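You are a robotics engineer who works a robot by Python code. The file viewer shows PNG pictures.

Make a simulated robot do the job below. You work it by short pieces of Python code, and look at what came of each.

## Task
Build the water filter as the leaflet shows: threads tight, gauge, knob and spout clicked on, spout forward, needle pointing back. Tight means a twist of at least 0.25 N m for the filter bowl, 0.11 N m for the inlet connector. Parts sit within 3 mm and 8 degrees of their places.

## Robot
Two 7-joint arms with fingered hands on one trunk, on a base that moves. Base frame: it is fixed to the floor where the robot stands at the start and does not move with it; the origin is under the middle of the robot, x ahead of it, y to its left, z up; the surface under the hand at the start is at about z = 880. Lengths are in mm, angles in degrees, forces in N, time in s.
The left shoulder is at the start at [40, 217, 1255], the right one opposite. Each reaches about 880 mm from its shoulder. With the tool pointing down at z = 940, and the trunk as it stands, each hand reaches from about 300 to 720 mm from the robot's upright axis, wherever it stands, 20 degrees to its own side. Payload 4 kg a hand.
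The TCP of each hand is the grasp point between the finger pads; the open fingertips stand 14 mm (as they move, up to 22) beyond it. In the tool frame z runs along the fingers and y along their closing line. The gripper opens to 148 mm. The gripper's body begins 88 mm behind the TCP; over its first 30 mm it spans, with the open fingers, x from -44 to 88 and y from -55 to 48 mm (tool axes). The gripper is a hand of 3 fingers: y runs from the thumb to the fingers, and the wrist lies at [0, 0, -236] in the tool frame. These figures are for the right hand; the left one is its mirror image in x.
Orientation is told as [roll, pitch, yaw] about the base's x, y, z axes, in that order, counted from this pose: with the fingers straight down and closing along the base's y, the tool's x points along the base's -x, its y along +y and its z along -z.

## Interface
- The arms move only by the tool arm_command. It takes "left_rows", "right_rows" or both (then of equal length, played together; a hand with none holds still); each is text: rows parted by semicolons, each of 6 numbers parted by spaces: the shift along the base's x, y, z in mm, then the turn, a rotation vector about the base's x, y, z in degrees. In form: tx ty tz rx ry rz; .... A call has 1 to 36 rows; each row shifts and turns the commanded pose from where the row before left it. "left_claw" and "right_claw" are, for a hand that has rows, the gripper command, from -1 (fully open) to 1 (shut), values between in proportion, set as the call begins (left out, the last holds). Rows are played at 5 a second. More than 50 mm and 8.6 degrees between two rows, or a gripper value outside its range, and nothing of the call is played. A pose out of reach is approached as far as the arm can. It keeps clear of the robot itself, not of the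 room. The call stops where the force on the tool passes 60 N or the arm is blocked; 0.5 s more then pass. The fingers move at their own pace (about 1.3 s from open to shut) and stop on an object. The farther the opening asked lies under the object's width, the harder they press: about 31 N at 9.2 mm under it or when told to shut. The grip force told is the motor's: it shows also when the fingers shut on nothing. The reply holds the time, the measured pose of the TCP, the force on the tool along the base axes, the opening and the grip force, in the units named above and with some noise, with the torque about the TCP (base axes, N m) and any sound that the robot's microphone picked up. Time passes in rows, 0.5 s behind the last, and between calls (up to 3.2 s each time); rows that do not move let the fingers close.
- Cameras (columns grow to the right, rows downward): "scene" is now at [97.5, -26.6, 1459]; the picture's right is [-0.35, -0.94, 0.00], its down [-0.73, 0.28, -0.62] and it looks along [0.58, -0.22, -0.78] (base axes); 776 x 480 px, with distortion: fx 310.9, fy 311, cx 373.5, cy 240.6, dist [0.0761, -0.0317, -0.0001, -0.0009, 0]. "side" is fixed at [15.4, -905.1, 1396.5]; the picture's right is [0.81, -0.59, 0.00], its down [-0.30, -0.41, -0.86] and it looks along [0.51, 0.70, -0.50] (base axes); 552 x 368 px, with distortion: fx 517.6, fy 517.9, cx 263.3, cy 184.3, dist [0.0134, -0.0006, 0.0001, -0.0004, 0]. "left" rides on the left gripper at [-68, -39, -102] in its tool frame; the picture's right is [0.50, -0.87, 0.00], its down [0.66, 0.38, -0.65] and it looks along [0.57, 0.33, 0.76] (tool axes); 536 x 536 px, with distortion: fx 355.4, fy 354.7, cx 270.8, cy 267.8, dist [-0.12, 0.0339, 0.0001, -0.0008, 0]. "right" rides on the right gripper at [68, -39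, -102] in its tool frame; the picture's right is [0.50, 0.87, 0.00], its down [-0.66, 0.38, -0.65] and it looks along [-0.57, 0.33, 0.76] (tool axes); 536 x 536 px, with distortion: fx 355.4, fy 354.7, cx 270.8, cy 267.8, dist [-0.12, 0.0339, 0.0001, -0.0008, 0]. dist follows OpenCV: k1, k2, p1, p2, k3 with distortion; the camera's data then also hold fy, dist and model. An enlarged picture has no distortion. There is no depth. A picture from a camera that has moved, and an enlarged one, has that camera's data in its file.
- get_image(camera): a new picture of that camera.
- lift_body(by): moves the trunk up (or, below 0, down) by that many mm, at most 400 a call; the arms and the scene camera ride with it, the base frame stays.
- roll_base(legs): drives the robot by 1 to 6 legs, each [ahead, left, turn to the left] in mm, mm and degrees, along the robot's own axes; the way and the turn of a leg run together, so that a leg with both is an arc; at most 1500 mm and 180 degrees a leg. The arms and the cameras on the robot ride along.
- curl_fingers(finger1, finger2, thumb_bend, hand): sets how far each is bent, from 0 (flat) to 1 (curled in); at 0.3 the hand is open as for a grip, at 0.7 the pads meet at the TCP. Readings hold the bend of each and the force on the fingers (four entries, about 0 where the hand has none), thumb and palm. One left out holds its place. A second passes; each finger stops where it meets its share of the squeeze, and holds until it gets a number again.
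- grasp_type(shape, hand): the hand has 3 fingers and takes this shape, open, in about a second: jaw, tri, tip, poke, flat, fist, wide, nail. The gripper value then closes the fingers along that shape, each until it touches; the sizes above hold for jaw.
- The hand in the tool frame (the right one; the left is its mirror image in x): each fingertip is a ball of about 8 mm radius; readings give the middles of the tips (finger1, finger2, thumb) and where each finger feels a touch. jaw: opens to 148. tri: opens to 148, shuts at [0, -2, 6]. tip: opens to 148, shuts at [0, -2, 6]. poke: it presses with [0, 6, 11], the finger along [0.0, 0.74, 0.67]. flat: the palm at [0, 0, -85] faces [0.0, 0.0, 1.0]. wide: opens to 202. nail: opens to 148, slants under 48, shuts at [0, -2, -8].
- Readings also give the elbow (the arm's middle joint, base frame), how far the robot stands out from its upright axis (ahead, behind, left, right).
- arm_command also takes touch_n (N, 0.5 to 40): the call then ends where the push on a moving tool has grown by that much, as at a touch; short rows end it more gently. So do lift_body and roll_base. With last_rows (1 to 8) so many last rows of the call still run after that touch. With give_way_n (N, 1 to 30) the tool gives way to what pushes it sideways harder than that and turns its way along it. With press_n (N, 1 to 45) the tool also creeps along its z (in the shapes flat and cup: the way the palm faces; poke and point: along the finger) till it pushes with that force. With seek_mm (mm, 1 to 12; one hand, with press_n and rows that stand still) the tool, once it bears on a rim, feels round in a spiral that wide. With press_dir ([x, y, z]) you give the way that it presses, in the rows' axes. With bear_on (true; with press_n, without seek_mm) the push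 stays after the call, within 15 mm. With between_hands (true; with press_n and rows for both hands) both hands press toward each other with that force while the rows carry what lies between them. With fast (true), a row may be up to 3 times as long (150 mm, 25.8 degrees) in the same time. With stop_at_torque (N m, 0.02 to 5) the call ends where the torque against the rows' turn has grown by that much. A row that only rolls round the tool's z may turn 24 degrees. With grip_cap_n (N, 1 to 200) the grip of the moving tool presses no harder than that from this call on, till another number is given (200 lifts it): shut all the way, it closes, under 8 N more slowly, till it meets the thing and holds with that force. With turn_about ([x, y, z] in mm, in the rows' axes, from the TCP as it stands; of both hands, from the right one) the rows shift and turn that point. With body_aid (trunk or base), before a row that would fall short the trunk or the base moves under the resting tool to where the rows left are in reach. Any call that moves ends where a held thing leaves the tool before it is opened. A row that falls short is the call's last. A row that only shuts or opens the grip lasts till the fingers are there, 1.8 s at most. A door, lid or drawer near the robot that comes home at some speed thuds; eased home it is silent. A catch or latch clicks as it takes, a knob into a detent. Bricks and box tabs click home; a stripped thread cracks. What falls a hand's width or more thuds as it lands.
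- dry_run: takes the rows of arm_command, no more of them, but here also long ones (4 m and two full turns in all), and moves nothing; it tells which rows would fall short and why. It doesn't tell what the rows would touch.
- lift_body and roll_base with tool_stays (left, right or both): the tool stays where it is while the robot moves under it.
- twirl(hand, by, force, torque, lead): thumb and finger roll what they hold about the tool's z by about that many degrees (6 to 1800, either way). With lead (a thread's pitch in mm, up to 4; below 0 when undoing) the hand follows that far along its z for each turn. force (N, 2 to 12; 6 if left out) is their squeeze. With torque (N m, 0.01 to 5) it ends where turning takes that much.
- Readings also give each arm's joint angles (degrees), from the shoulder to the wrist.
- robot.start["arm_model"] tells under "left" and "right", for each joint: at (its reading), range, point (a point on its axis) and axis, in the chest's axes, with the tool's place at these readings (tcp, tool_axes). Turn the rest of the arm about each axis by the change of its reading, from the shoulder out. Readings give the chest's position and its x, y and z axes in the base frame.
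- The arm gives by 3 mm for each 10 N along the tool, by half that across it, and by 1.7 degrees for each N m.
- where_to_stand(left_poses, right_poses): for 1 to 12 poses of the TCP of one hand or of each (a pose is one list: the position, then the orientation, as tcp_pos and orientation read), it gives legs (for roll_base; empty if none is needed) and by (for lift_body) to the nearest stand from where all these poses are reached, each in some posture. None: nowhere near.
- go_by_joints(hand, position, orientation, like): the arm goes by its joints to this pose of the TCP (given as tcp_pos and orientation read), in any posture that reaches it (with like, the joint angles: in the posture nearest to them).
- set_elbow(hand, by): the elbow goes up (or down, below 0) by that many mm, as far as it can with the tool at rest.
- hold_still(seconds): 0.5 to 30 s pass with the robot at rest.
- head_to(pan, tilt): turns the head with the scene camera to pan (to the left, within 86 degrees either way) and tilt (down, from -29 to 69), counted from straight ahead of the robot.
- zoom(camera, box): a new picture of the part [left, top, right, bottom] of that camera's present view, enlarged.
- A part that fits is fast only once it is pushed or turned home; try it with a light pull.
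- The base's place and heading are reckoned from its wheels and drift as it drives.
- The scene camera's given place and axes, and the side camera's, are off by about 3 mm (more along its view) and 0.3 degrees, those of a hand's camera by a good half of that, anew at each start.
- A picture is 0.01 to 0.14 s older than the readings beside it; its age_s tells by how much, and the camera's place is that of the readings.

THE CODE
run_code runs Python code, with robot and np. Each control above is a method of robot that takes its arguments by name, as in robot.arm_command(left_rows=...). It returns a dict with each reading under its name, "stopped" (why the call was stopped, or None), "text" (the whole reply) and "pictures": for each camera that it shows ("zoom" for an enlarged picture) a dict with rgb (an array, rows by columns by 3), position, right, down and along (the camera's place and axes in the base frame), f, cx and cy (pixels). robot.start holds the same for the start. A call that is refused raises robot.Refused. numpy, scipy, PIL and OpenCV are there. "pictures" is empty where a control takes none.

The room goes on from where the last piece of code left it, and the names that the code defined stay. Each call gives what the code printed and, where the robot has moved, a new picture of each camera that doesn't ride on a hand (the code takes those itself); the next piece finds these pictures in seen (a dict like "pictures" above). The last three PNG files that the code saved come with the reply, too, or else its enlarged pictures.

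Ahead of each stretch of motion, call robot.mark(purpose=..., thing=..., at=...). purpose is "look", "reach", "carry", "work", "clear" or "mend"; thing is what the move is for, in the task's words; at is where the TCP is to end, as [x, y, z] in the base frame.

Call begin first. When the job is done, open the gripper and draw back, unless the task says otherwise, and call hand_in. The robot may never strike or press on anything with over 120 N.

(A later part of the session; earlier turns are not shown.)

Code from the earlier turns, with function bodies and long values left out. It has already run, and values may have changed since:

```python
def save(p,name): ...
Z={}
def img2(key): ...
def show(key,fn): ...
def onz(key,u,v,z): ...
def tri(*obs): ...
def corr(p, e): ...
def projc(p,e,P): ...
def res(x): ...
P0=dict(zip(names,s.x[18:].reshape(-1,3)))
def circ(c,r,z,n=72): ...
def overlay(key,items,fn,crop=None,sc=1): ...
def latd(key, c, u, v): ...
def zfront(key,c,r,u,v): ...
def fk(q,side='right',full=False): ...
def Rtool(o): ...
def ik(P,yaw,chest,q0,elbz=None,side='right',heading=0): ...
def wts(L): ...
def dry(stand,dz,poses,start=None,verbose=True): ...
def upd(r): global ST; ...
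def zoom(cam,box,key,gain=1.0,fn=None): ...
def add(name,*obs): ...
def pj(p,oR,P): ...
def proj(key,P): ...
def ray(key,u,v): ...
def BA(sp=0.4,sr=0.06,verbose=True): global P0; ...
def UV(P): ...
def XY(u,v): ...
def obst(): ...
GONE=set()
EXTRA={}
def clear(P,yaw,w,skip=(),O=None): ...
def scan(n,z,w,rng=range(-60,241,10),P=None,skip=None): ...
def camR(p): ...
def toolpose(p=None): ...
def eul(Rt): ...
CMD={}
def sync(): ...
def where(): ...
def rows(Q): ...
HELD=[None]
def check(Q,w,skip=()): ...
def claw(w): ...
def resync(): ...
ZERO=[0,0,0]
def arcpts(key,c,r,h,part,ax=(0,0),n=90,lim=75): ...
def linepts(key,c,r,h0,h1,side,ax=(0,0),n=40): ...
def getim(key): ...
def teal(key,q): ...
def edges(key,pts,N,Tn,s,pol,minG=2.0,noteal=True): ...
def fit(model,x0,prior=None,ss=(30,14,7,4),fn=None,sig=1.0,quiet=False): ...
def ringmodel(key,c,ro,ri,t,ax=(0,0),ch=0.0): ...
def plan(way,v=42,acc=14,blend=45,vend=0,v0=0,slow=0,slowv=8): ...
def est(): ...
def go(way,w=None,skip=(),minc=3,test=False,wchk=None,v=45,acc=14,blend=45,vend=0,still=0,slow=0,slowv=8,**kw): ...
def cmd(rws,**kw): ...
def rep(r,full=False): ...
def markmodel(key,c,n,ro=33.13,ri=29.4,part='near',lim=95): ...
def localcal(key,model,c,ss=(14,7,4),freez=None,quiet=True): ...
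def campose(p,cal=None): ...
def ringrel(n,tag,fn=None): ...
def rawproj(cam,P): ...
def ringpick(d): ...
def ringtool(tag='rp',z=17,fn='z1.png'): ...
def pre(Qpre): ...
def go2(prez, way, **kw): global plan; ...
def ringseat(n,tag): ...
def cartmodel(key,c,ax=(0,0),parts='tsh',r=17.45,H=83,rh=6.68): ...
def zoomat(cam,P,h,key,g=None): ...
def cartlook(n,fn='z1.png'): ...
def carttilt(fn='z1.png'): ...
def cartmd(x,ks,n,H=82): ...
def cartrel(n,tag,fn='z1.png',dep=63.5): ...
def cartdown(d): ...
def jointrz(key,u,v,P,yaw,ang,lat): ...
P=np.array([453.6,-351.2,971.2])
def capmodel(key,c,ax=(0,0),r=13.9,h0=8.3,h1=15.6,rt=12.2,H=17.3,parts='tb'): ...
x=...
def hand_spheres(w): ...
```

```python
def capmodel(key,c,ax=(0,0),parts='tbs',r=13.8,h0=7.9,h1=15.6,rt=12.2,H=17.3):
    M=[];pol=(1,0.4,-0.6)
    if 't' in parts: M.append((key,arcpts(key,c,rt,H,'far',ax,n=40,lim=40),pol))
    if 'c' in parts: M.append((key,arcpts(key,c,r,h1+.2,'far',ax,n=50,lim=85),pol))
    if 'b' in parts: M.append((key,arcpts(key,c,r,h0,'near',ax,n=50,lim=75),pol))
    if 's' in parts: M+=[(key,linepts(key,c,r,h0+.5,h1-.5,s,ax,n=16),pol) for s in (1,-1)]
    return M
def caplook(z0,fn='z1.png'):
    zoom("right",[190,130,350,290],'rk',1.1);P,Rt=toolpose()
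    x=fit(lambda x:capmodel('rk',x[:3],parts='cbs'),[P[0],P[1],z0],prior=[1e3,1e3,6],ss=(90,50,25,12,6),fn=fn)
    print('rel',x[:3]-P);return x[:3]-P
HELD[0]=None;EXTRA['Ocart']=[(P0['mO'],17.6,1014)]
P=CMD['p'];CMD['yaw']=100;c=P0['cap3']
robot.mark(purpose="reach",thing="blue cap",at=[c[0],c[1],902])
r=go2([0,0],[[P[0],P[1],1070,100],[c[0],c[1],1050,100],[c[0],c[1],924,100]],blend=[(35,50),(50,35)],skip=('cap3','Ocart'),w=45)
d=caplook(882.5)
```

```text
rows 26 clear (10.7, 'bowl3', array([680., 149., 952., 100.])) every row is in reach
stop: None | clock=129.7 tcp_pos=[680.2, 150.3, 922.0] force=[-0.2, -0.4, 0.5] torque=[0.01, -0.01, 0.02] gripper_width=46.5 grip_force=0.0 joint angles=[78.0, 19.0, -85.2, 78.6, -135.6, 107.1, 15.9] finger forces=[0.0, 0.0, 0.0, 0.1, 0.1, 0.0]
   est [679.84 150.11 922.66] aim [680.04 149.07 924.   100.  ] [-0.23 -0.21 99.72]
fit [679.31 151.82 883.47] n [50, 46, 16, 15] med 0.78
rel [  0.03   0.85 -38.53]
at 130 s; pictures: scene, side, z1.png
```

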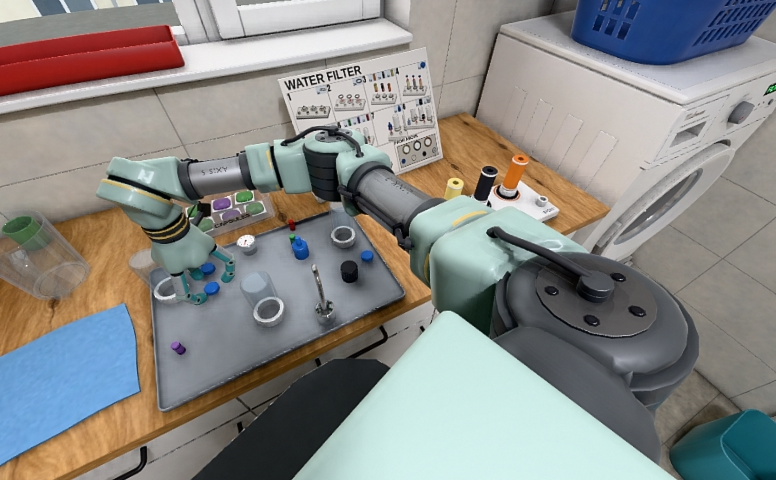

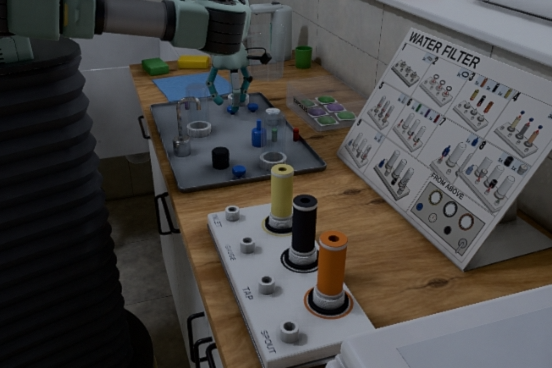

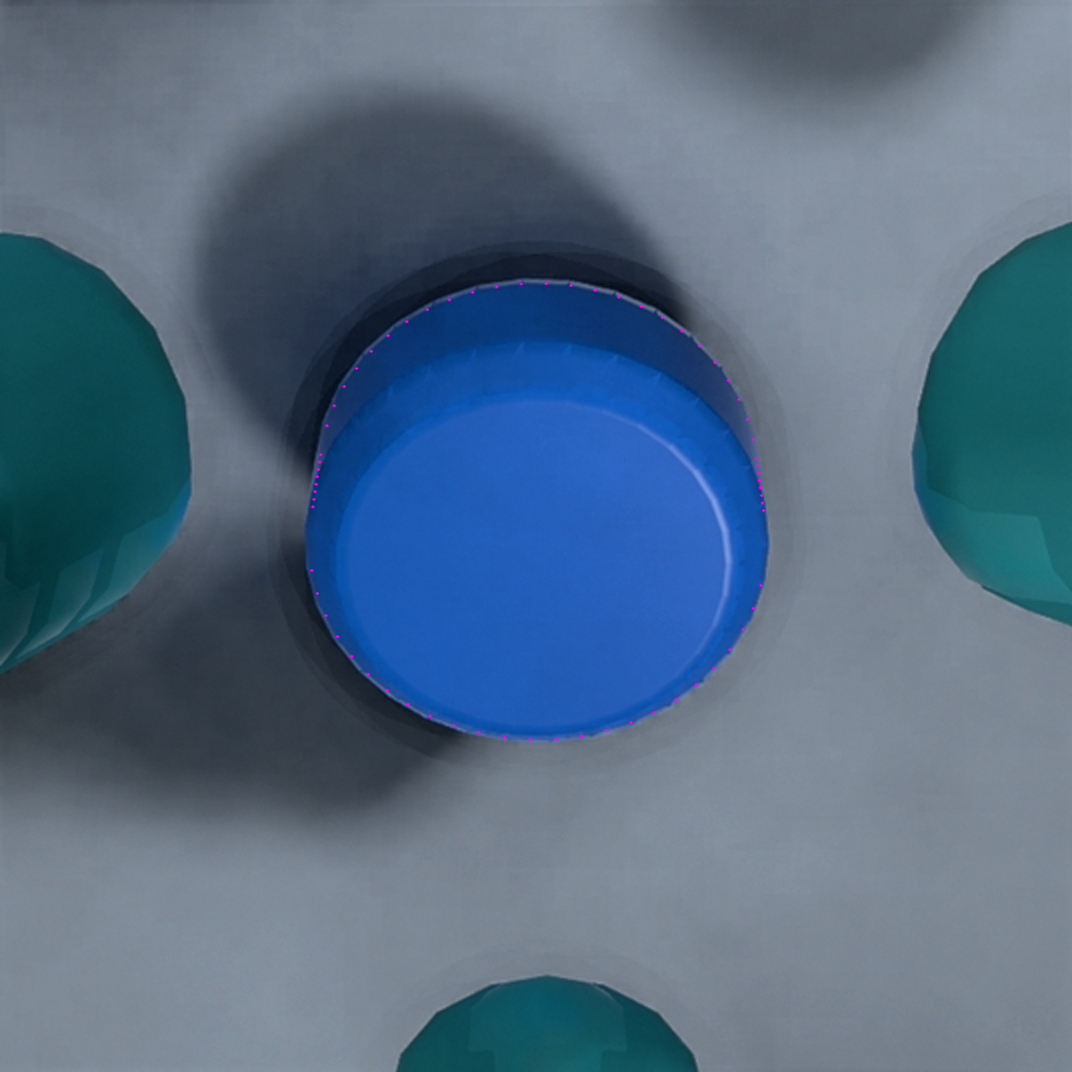

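```python
def down(d,dz,**kw):
    return cmd([[d[0]*.5,d[1]*.5,dz*.22],[d[0]*.4,d[1]*.4,dz*.35],[d[0]*.1,d[1]*.1,dz*.29],[0,0,dz*.14]],**kw)
r=down(d,d[2]+18.8,right_claw=claw(39))
d=caplook(CMD['p'][2]-19)
assert np.hypot(d[0],d[1])<3
r=cmd([[d[0]*.7,d[1]*.7,d[2]+18.8]]+[ZERO]*4,right_claw=1,grip_cap_n=10);print(r['right_fingertips'])
d=caplook(CMD['p'][2]-19)
```

```text
stop: None | clock=130.9 tcp_pos=[680.0, 150.6, 903.1] force=[0.8, 0.3, -0.5] torque=[0.02, 0.02, 0.01] gripper_width=39.2 grip_force=0.1 joint angles=[76.2, 18.7, -85.4, 77.5, -136.2, 105.2, 16.1] finger forces=[0.0, 0.0, 0.0, 0.0, 0.1, 0.0]
   at [679.69 149.86 903.7 ] [-0.11 -0.23 99.91]
fit [679.14 150.81 884.02] n [44, 49, 14, 13] med 0.89
rel [ -0.23   1.7  -20.27]
stop: None | clock=132.2 tcp_pos=[680.0, 152.7, 902.7] force=[0.6, -0.5, 0.0] torque=[-0.01, -0.03, 0.01] gripper_width=23.7 grip_force=10.7 joint angles=[76.0, 18.5, -85.5, 77.4, -136.3, 105.1, 16.3] finger forces=[8.8, 9.2, 0.0, 0.1, 8.5, 0.1]
   extra: {'right_mean force': [-0.04, 0.12, 0.24], 'right_touch': [[13.4, 8.2, 4.6], [-11.4, 7.5, 5.4], [0.6, -12.7, 4.9]]}
   at [679.65 152.21 902.57] [-0.17 -0.21 99.89]
[[18.1, 9.9, 5.0], [-16.7, 8.7, 6.1], [0.0, -17.8, 4.5]]
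fit [677.78 151.3  884.88] n [40, 25, 3, 7] med 0.78
rel [ -1.52  -0.42 -17.55]
at 132 s; pictures: scene, side, z1.png
```

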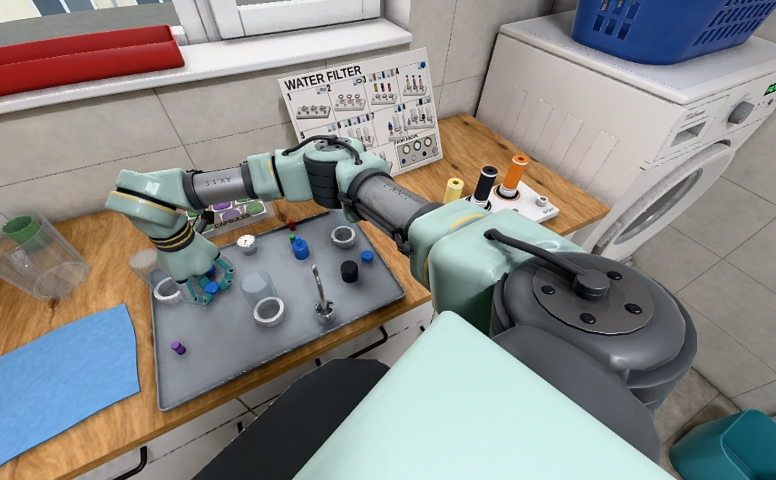

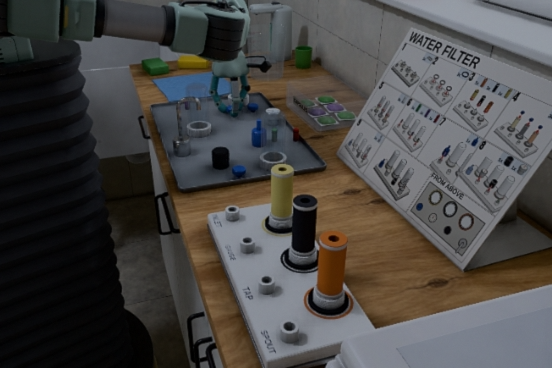

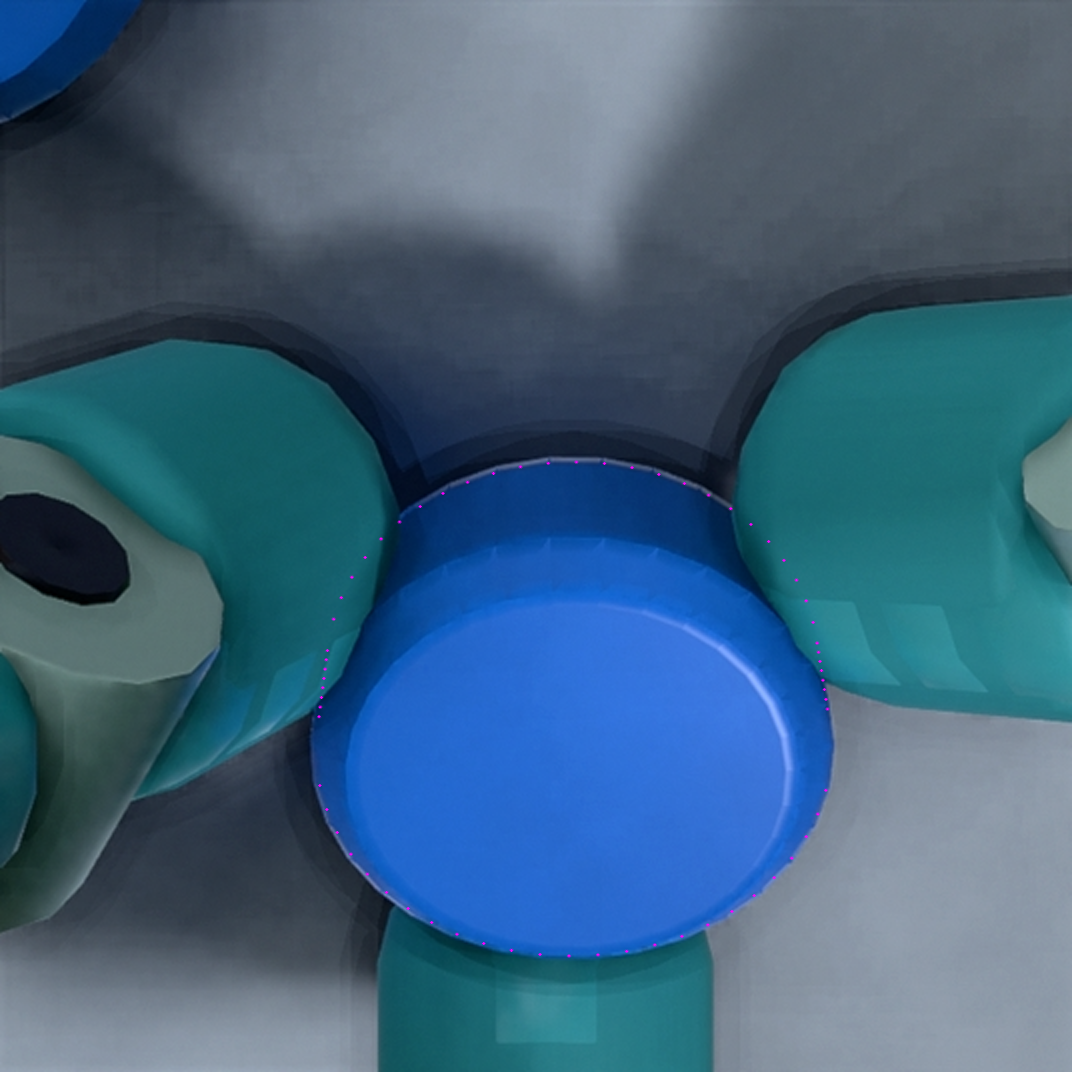

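```python
GONE.add('cap3');HELD[0]=(14,19.5);P=CMD['p'];t=P0['mO'];CMD['yaw']=100
robot.mark(purpose="carry",thing="blue cap",at=[t[0],t[1],1026])
r=go([[P[0],P[1],1060,100],[t[0]+10,t[1]+20,1085,100],[t[0],t[1],1037,100]],slow=1,blend=[(25,50),(80,40)],skip=('rim','Ocart'),minc=6)
def caprel(n,tag,fn='z1.png',dep=18.5):
    m=P0['m'+n[-1]];P=CMD['p'];keys=[]
    top=np.array([m[0],m[1],1013.9])
    def topmd(k,c):
        pol=1 if n[-1]=='K' else (0,0.3,1)
        return [(k,arcpts(k,c,17.5,-6.0,'near',n=50,lim=80),-np.array(pol)*np.ones(3))]+[(k,linepts(k,c,17.1,-30,-9,s),None) for s in (1,-1)]
    for cam,key,h in [('side','d'+tag,44),('scene','s'+tag,45)]:
        zoomat(cam,top,h,key);keys.append(key)
    x=fit(lambda x:sum([topmd(k,x) for k in keys],[]),top,ss=(25,14,7,4));print('top',x-top)
    y=fit(lambda y:sum([capmodel(k,y[:3],parts='tbs') for k in keys],[]),[P[0],P[1],P[2]-dep],prior=[30,30,10],ss=(25,14,7,4))
    for i,k in enumerate(keys): overlay(k,[g[0][::2] for _,g,_ in topmd(k,x)+capmodel(k,y[:3])],'z%d.png'%(i+1))
    zoom("right",[170,110,370,310],'r'+tag,1.0,'z3.png')
    print('offset',y-x);return y-x
d=caprel('O','26')
```

```text
rows 25 clear (8.7, 'bowl3', array([680., 152., 904., 100.])) every row is in reach
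stop: None | clock=138.3 tcp_pos=[394.4, -531.2, 1034.2] force=[-0.1, -0.5, -0.1] torque=[0.0, 0.0, 0.02] gripper_width=23.3 grip_force=9.3 joint angles=[95.3, 92.4, -87.8, 58.7, -133.9, 118.5, -83.3] finger forces=[8.9, 8.9, 0.1, 0.0, 8.4, 0.0]
   extra: {'right_touch': [[13.4, 7.4, 4.2], [-11.7, 5.8, 5.8], [-0.4, -13.3, 4.7]]}
   est [ 394.15 -531.35 1035.67] aim [ 393.99 -530.89 1037.    100.  ] [-0.32 -0.2  99.9 ]
fit [ 394.41 -531.3  1012.86] n [5, 34, 40, 49, 40, 40] med 0.52
top [ 0.42 -0.41 -1.04]
fit [ 394.7  -531.74 1017.16] n [27, 24, 0, 0, 27, 12, 0, 0] med 0.5
offset [ 0.29 -0.43  4.3 ]
at 138 s; pictures: scene, side, z1.png, z2.png, z3.png
```

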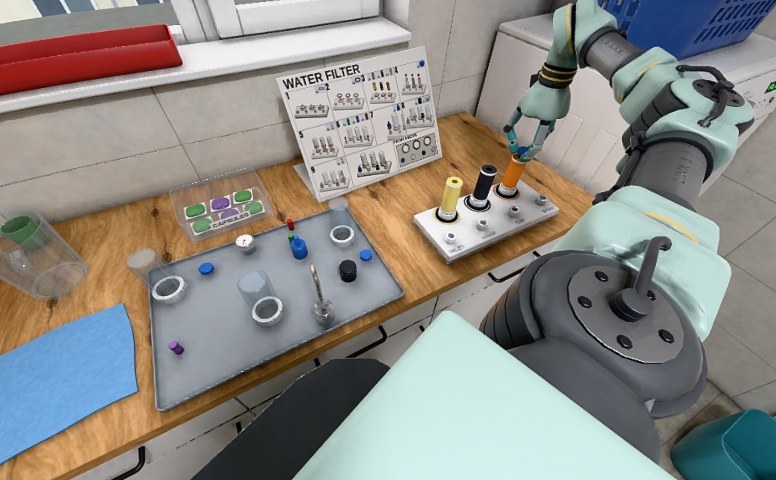

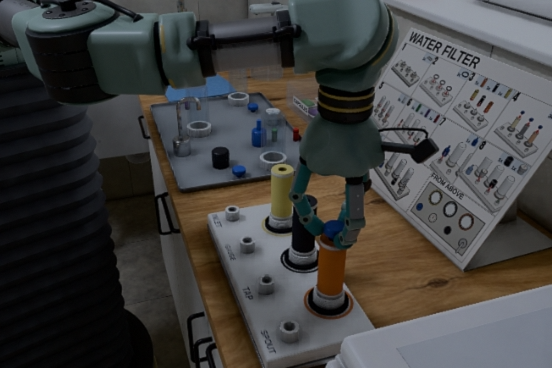

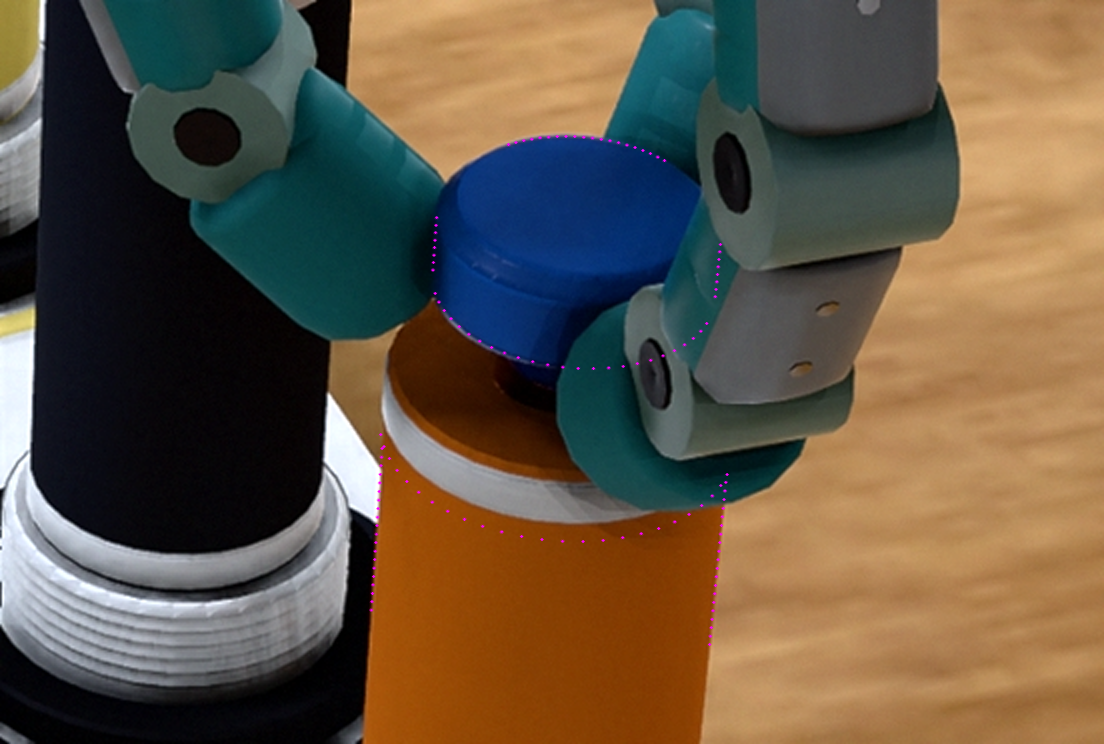

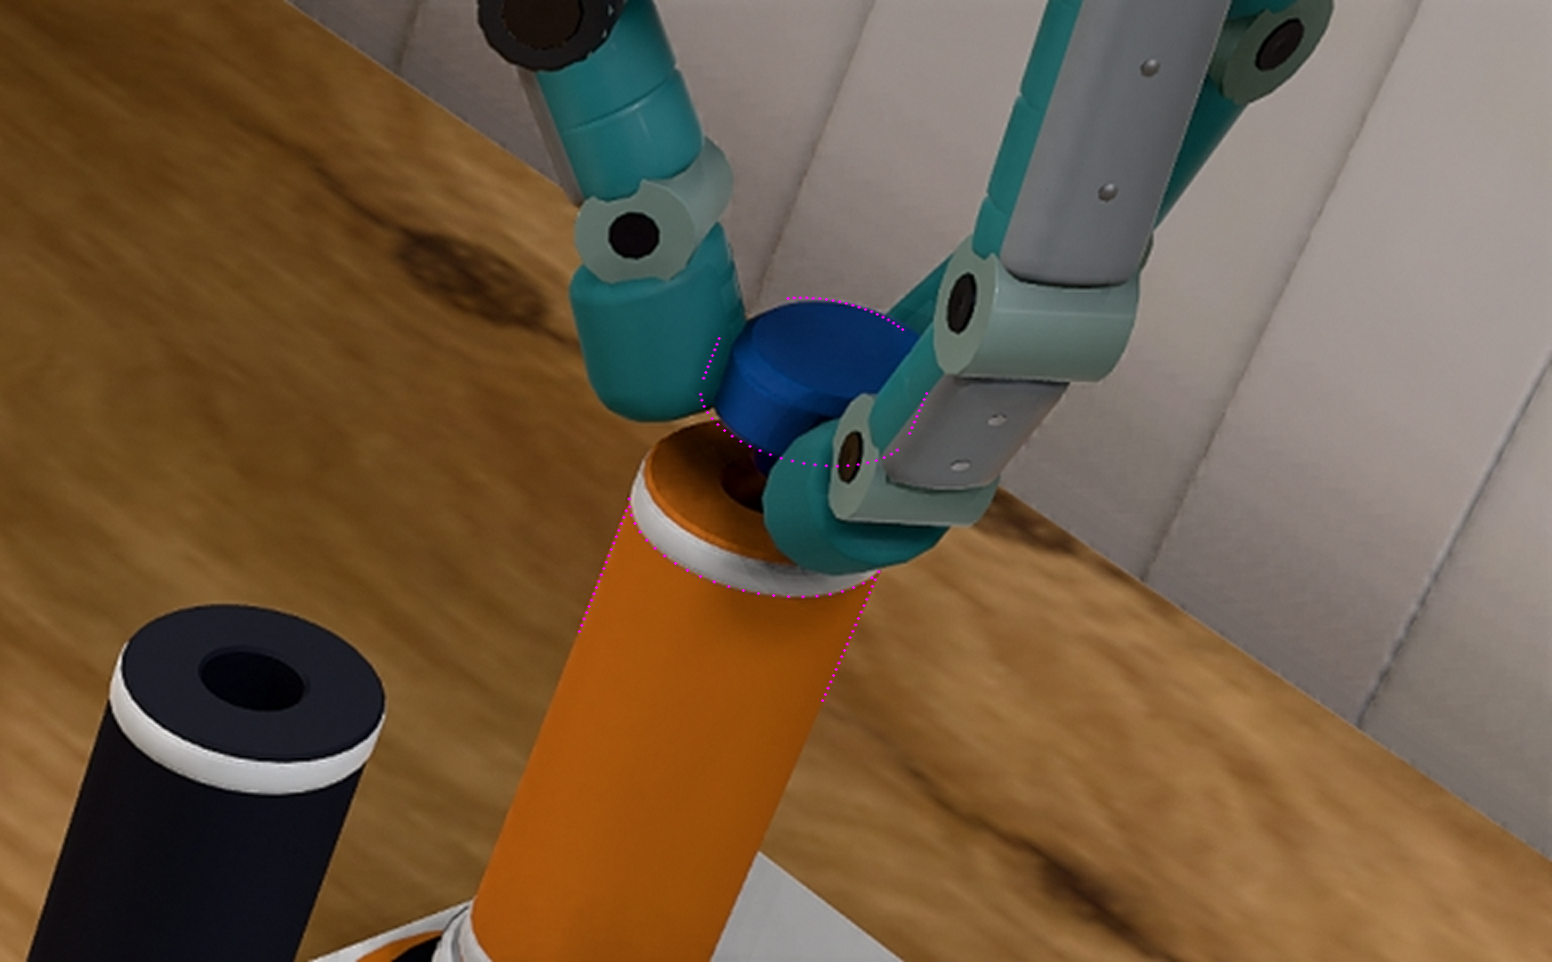

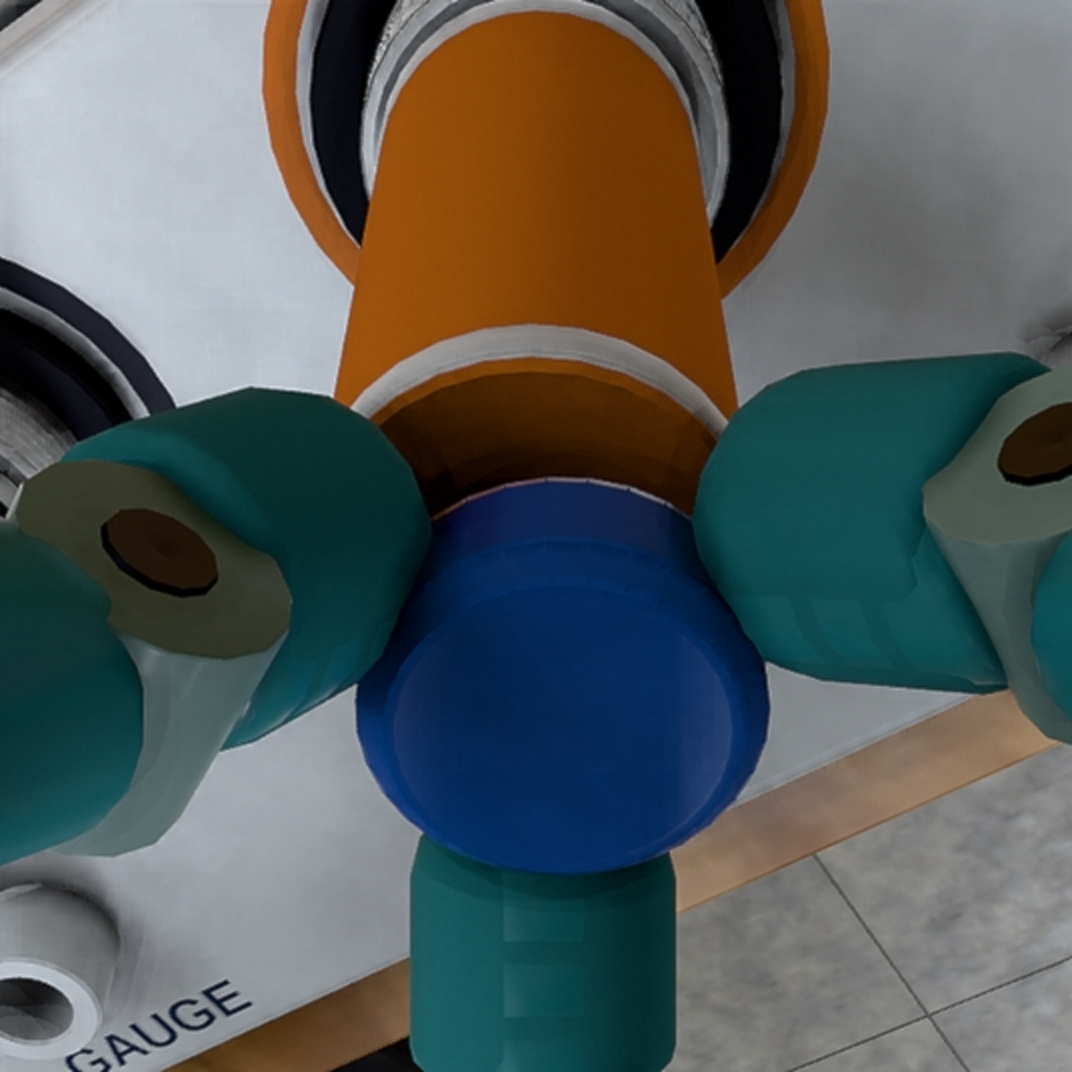

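```python
def topmd(k,c,n,lo=-45):
    pol=np.array(1 if n[-1]=='K' else (0,0.3,1))*np.ones(3)
    return [(k,arcpts(k,c,17.5,-5.9,'near',n=50,lim=80),-pol)]+[(k,linepts(k,c,17.1,lo,-9,s),None) for s in (1,-1)]
def capfit(n,keys,dep=18.5):
    m=P0['m'+n[-1]];P=CMD['p'];top=np.array([m[0],m[1],1013.9])
    for k in keys: Z[k].pop('loc',None);print(k,localcal(k,lambda k,c:topmd(k,c,n),top,ss=(35,20,10,5)),end=' ')
    def cm(y,ks): return sum([capmodel(k,y[:3],parts='cb' if k[0]=='r' else 'tbs') for k in ks],[])
    y=fit(lambda y:cm(y,keys[:1]),[P[0],P[1],P[2]-dep],prior=[30,30,10],ss=(60,35,14,7,4));print('hand only',y-top)
    y=fit(lambda y:cm(y,keys),y,prior=[30,30,10],ss=(25,14,7,4))
    for i,k in enumerate(keys): overlay(k,[g[0][::2] for _,g,_ in topmd(k,top,n)+cm(y,[k])],'z%d.png'%(i+1))
    print('offset',y-top);return y-top
d=capfit('O',['r26','d26','s26'])
```

```text
r26 [0.19 0.16 1.87] d26 [1.38 0.49 0.  ] s26 [-0.06  1.33  0.  ] fit [ 392.6  -532.49 1016.67] n [36, 26] med 0.35
hand only [-1.39 -1.6   2.77]
fit [ 392.99 -532.78 1017.52] n [27, 26, 31, 24, 0, 0, 28, 16, 0, 0] med 0.63
offset [-1.   -1.89  3.62]
at 138 s; pictures: z1.png, z2.png, z3.png
```

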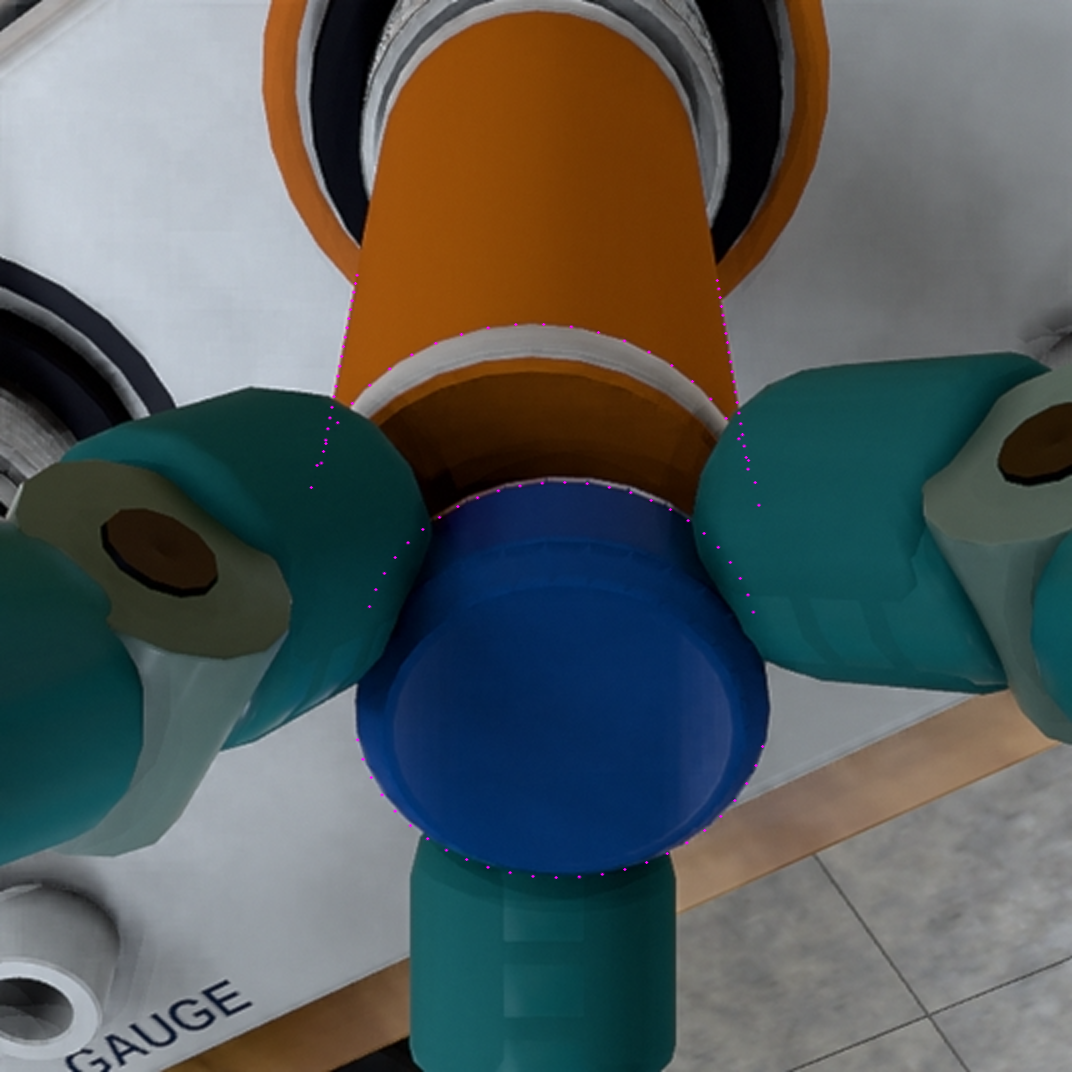

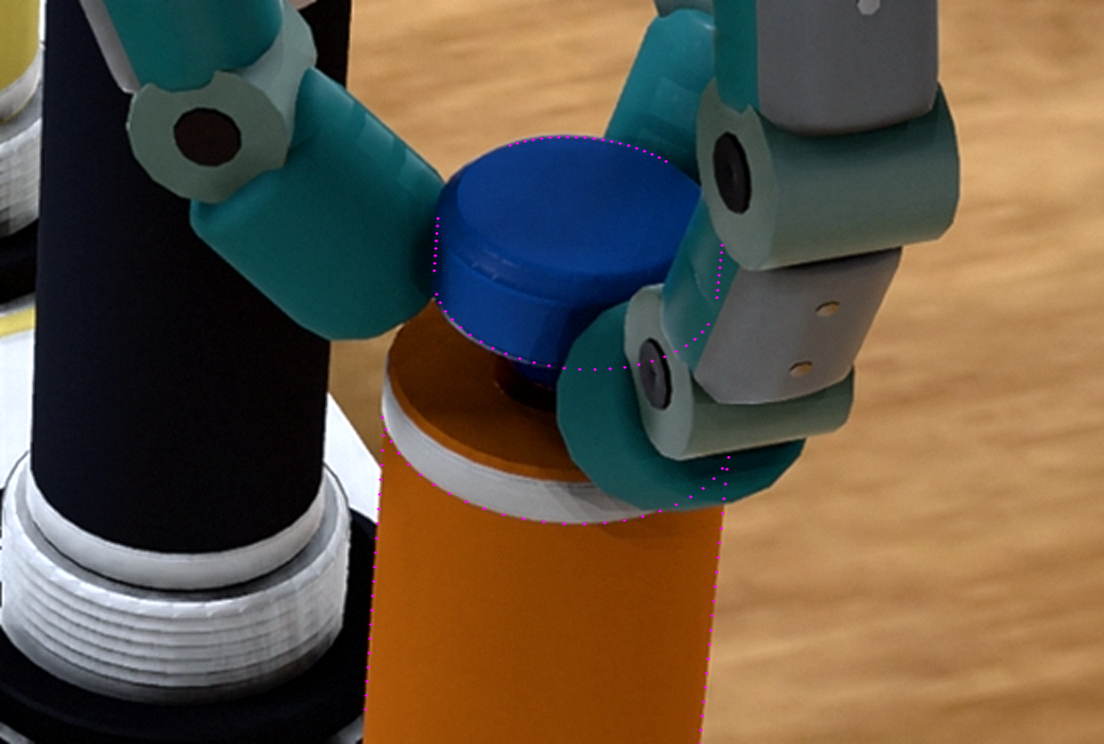

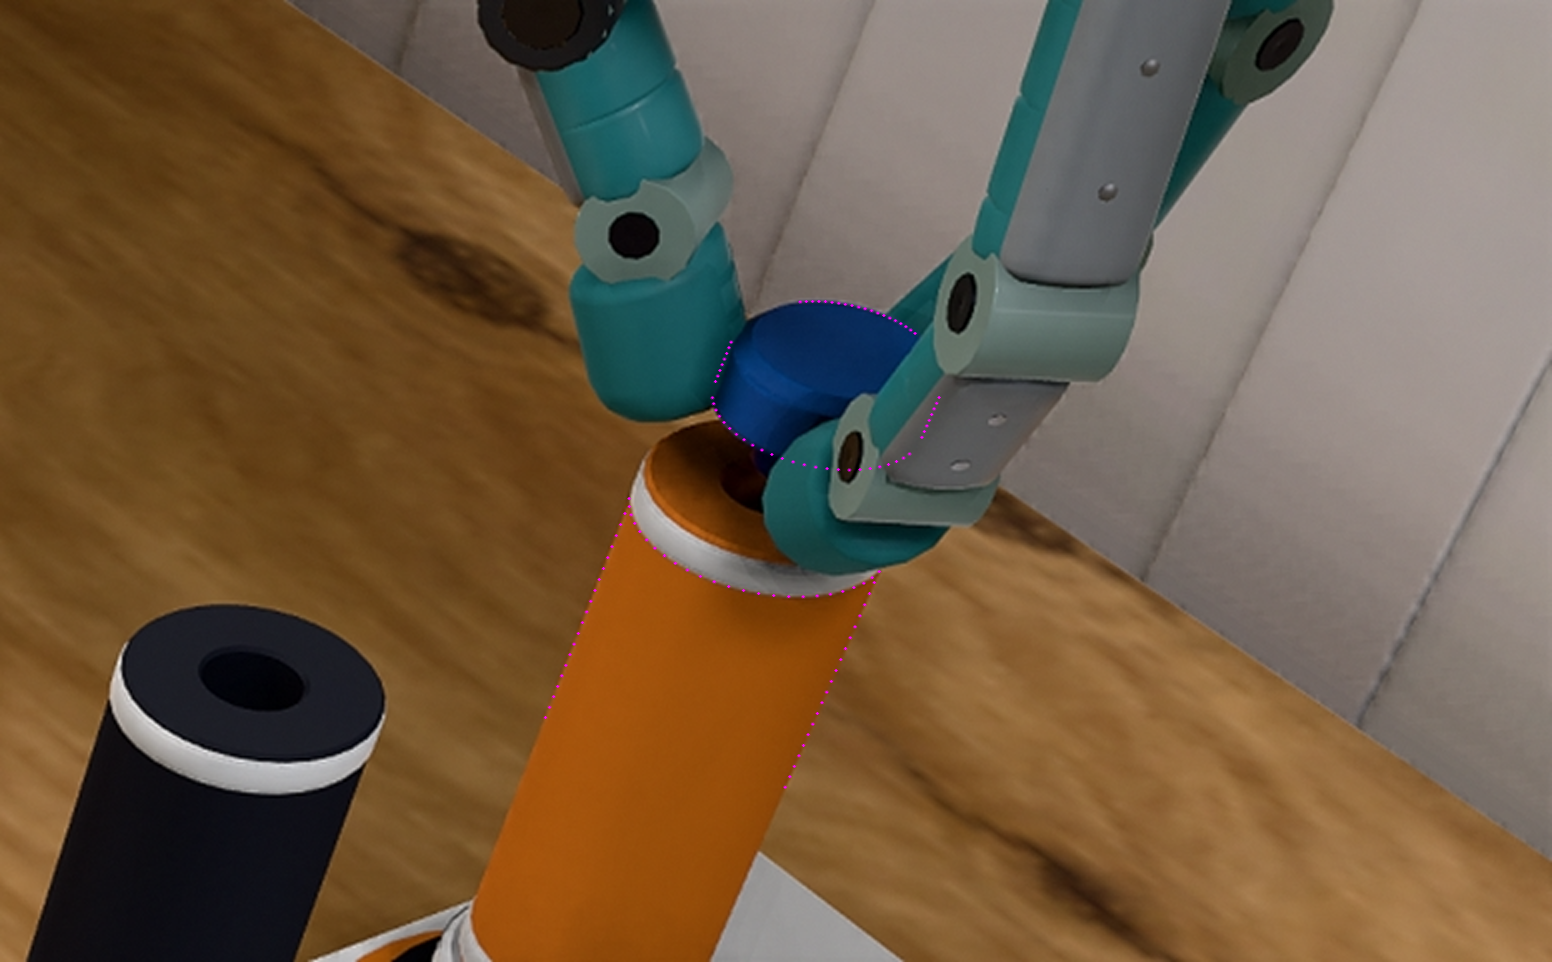

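```python
def caprel(n,tag,dep=18.5):
    m=P0['m'+n[-1]];top=np.array([m[0],m[1],1010])
    zoom("right",[170,110,370,310],'r'+tag,1.0);zoomat('side',top,44,'d'+tag);zoomat('scene',top,45,'s'+tag)
    return capfit(n,[c+tag for c in 'rds'],dep)
def capdown(d):
    return cmd([[-d[0]*.5,-d[1]*.5,-.3],[-d[0]*.5,-d[1]*.5,-(d[2]-2)]]+[[0,0,-1.6]]*8,touch_n=3.5)
r=capdown(d)
d=caprel('O','27')
```

```text
stop: stopped in row 8 (right hand): the force on the tool changed by as much as was asked; the commanded pose now lies on the row's line, as far along as the tool got | clock=140.3 tcp_pos=[396.6, -529.0, 1029.4] force=[-0.5, -0.2, 1.1] torque=[-0.02, 0.01, 0.0] gripper_width=23.8 grip_force=8.8 joint angles=[94.5, 92.7, -88.5, 59.6, -132.0, 116.6, -81.5] finger forces=[8.0, 7.5, 0.0, 0.1, 6.9, 0.1]
   extra: {'right_touch': [[13.3, 7.9, 5.9], [-10.8, 8.3, 6.0], [-0.4, -13.6, 5.2]], 'stopped in row 8 (right hand)': "the force on the tool changed by as much as was asked; the commanded pose now lies on the row's line, as far along as the tool got"}
   at [ 395.6  -529.44 1029.58] [-0.17 -0.31 99.86]
r27 [-0.25 -0.09  1.97] d27 [1.28 0.65 0.  ] s27 [0.06 1.29 0.  ] fit [ 393.3  -530.22 1010.25] n [39, 25] med 0.51
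hand only [-0.69  0.67 -3.65]
fit [ 393.58 -530.54 1010.99] n [28, 25, 32, 24, 0, 2, 28, 19, 0, 0] med 0.83
offset [-0.41  0.35 -2.91]
at 140 s; pictures: scene, side, z1.png, z2.png, z3.png
```

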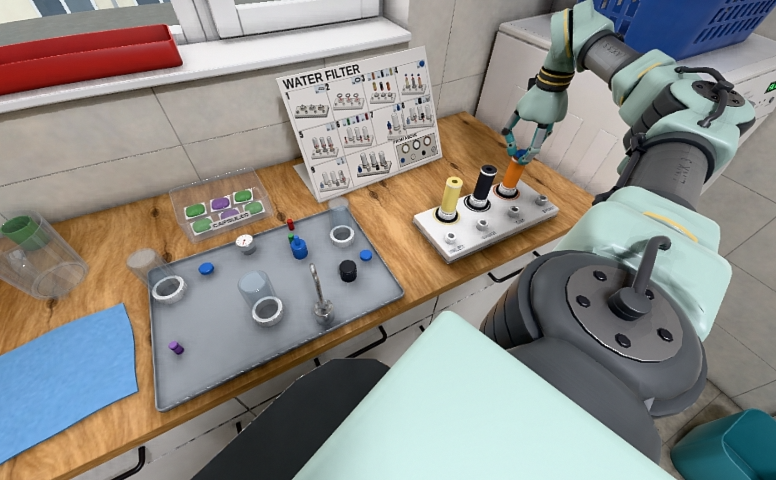

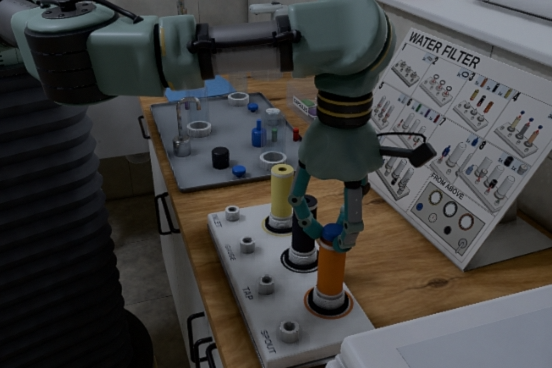

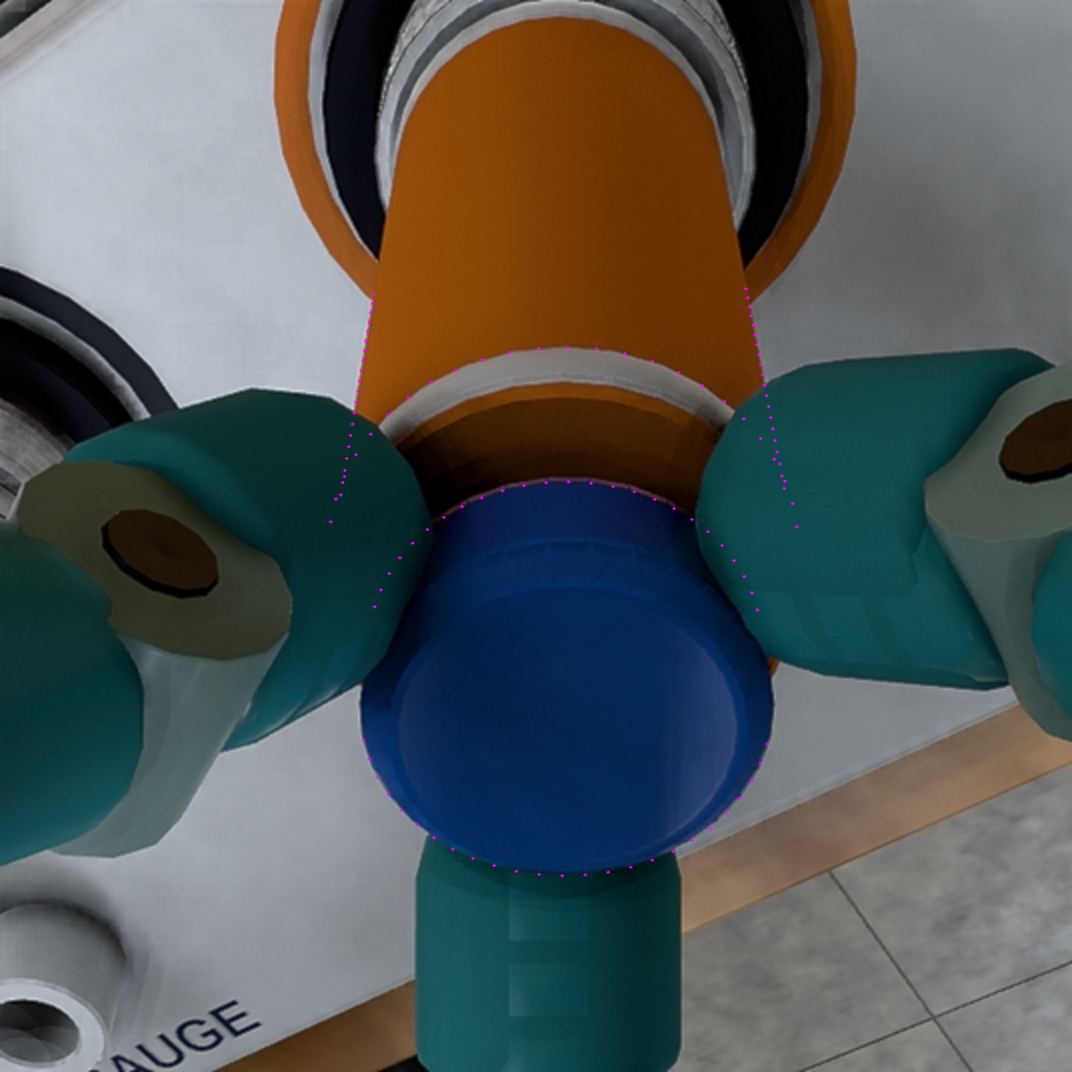

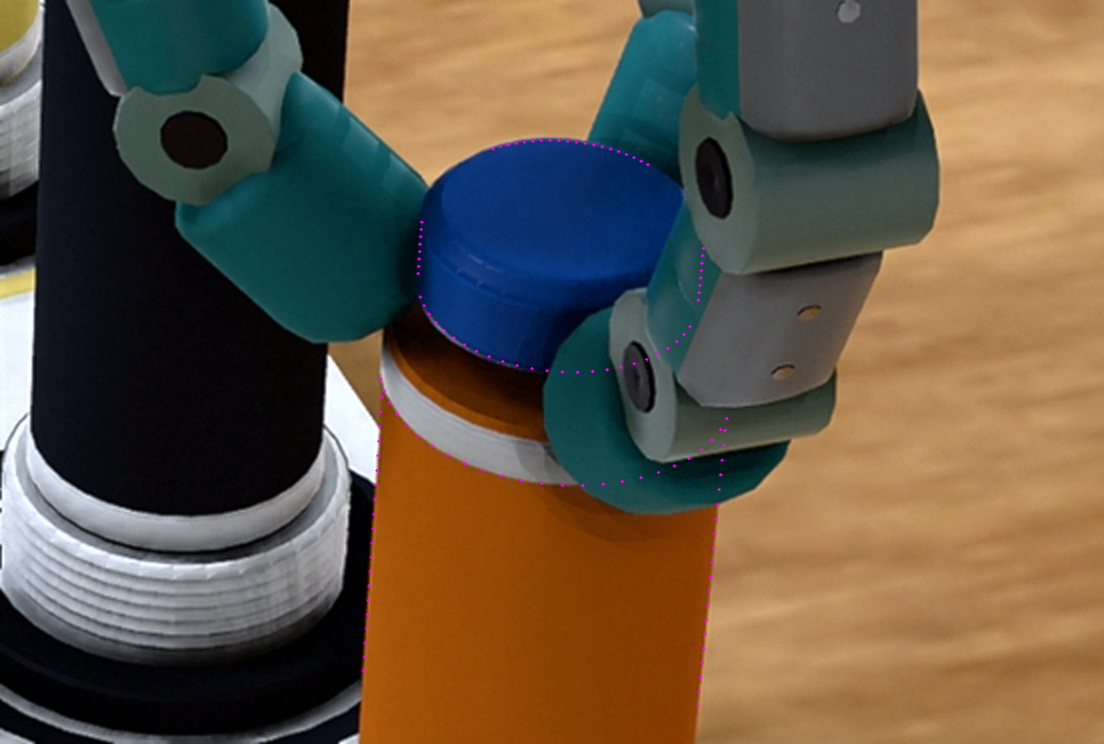

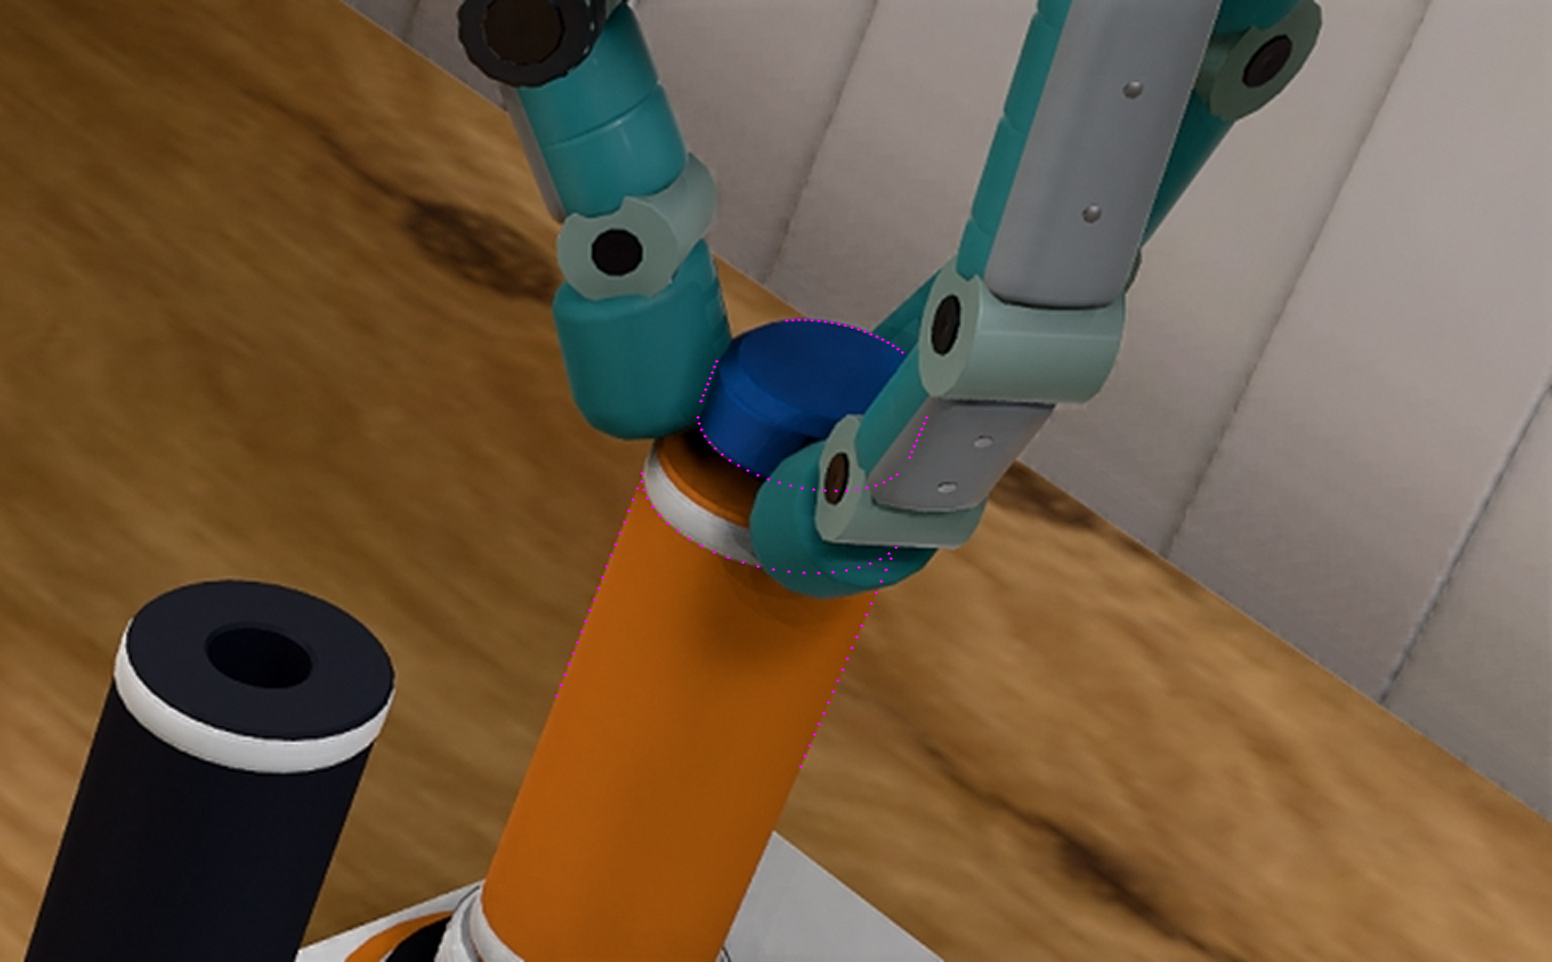

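```python
robot.mark(purpose="clear",thing="blue cap",at=list(CMD['p']))
r=cmd([ZERO],right_claw=claw(44));HELD[0]=None
d=caprel('O','28',dep=23.5)
```

```text
stop: None | clock=141.5 tcp_pos=[396.7, -529.0, 1029.2] force=[-1.9, -0.2, -1.1] torque=[-0.02, -0.01, -0.01] gripper_width=43.1 grip_force=0.0 joint angles=[94.5, 92.7, -88.5, 59.6, -131.9, 116.6, -81.5] finger forces=[0.1, 0.0, 0.0, 0.1, 0.0, 0.1]
   extra: {'right_mean force': [0.26, -0.03, 0.3]}
   at [ 395.67 -529.48 1029.32] [-0.19 -0.31 99.85]
r28 [-0.3  -0.16  1.89] d28 [1.27 0.68 0.  ] s28 [0.02 1.32 0.  ] fit [ 393.75 -530.36 1005.43] n [50, 45] med 0.49
hand only [-0.24  0.53 -8.47]
fit [ 393.93 -530.6  1005.94] n [49, 45, 40, 31, 0, 16, 40, 31, 0, 16] med 0.74
offset [-0.06  0.29 -7.96]
at 142 s; pictures: scene, side, z1.png, z2.png, z3.png
```

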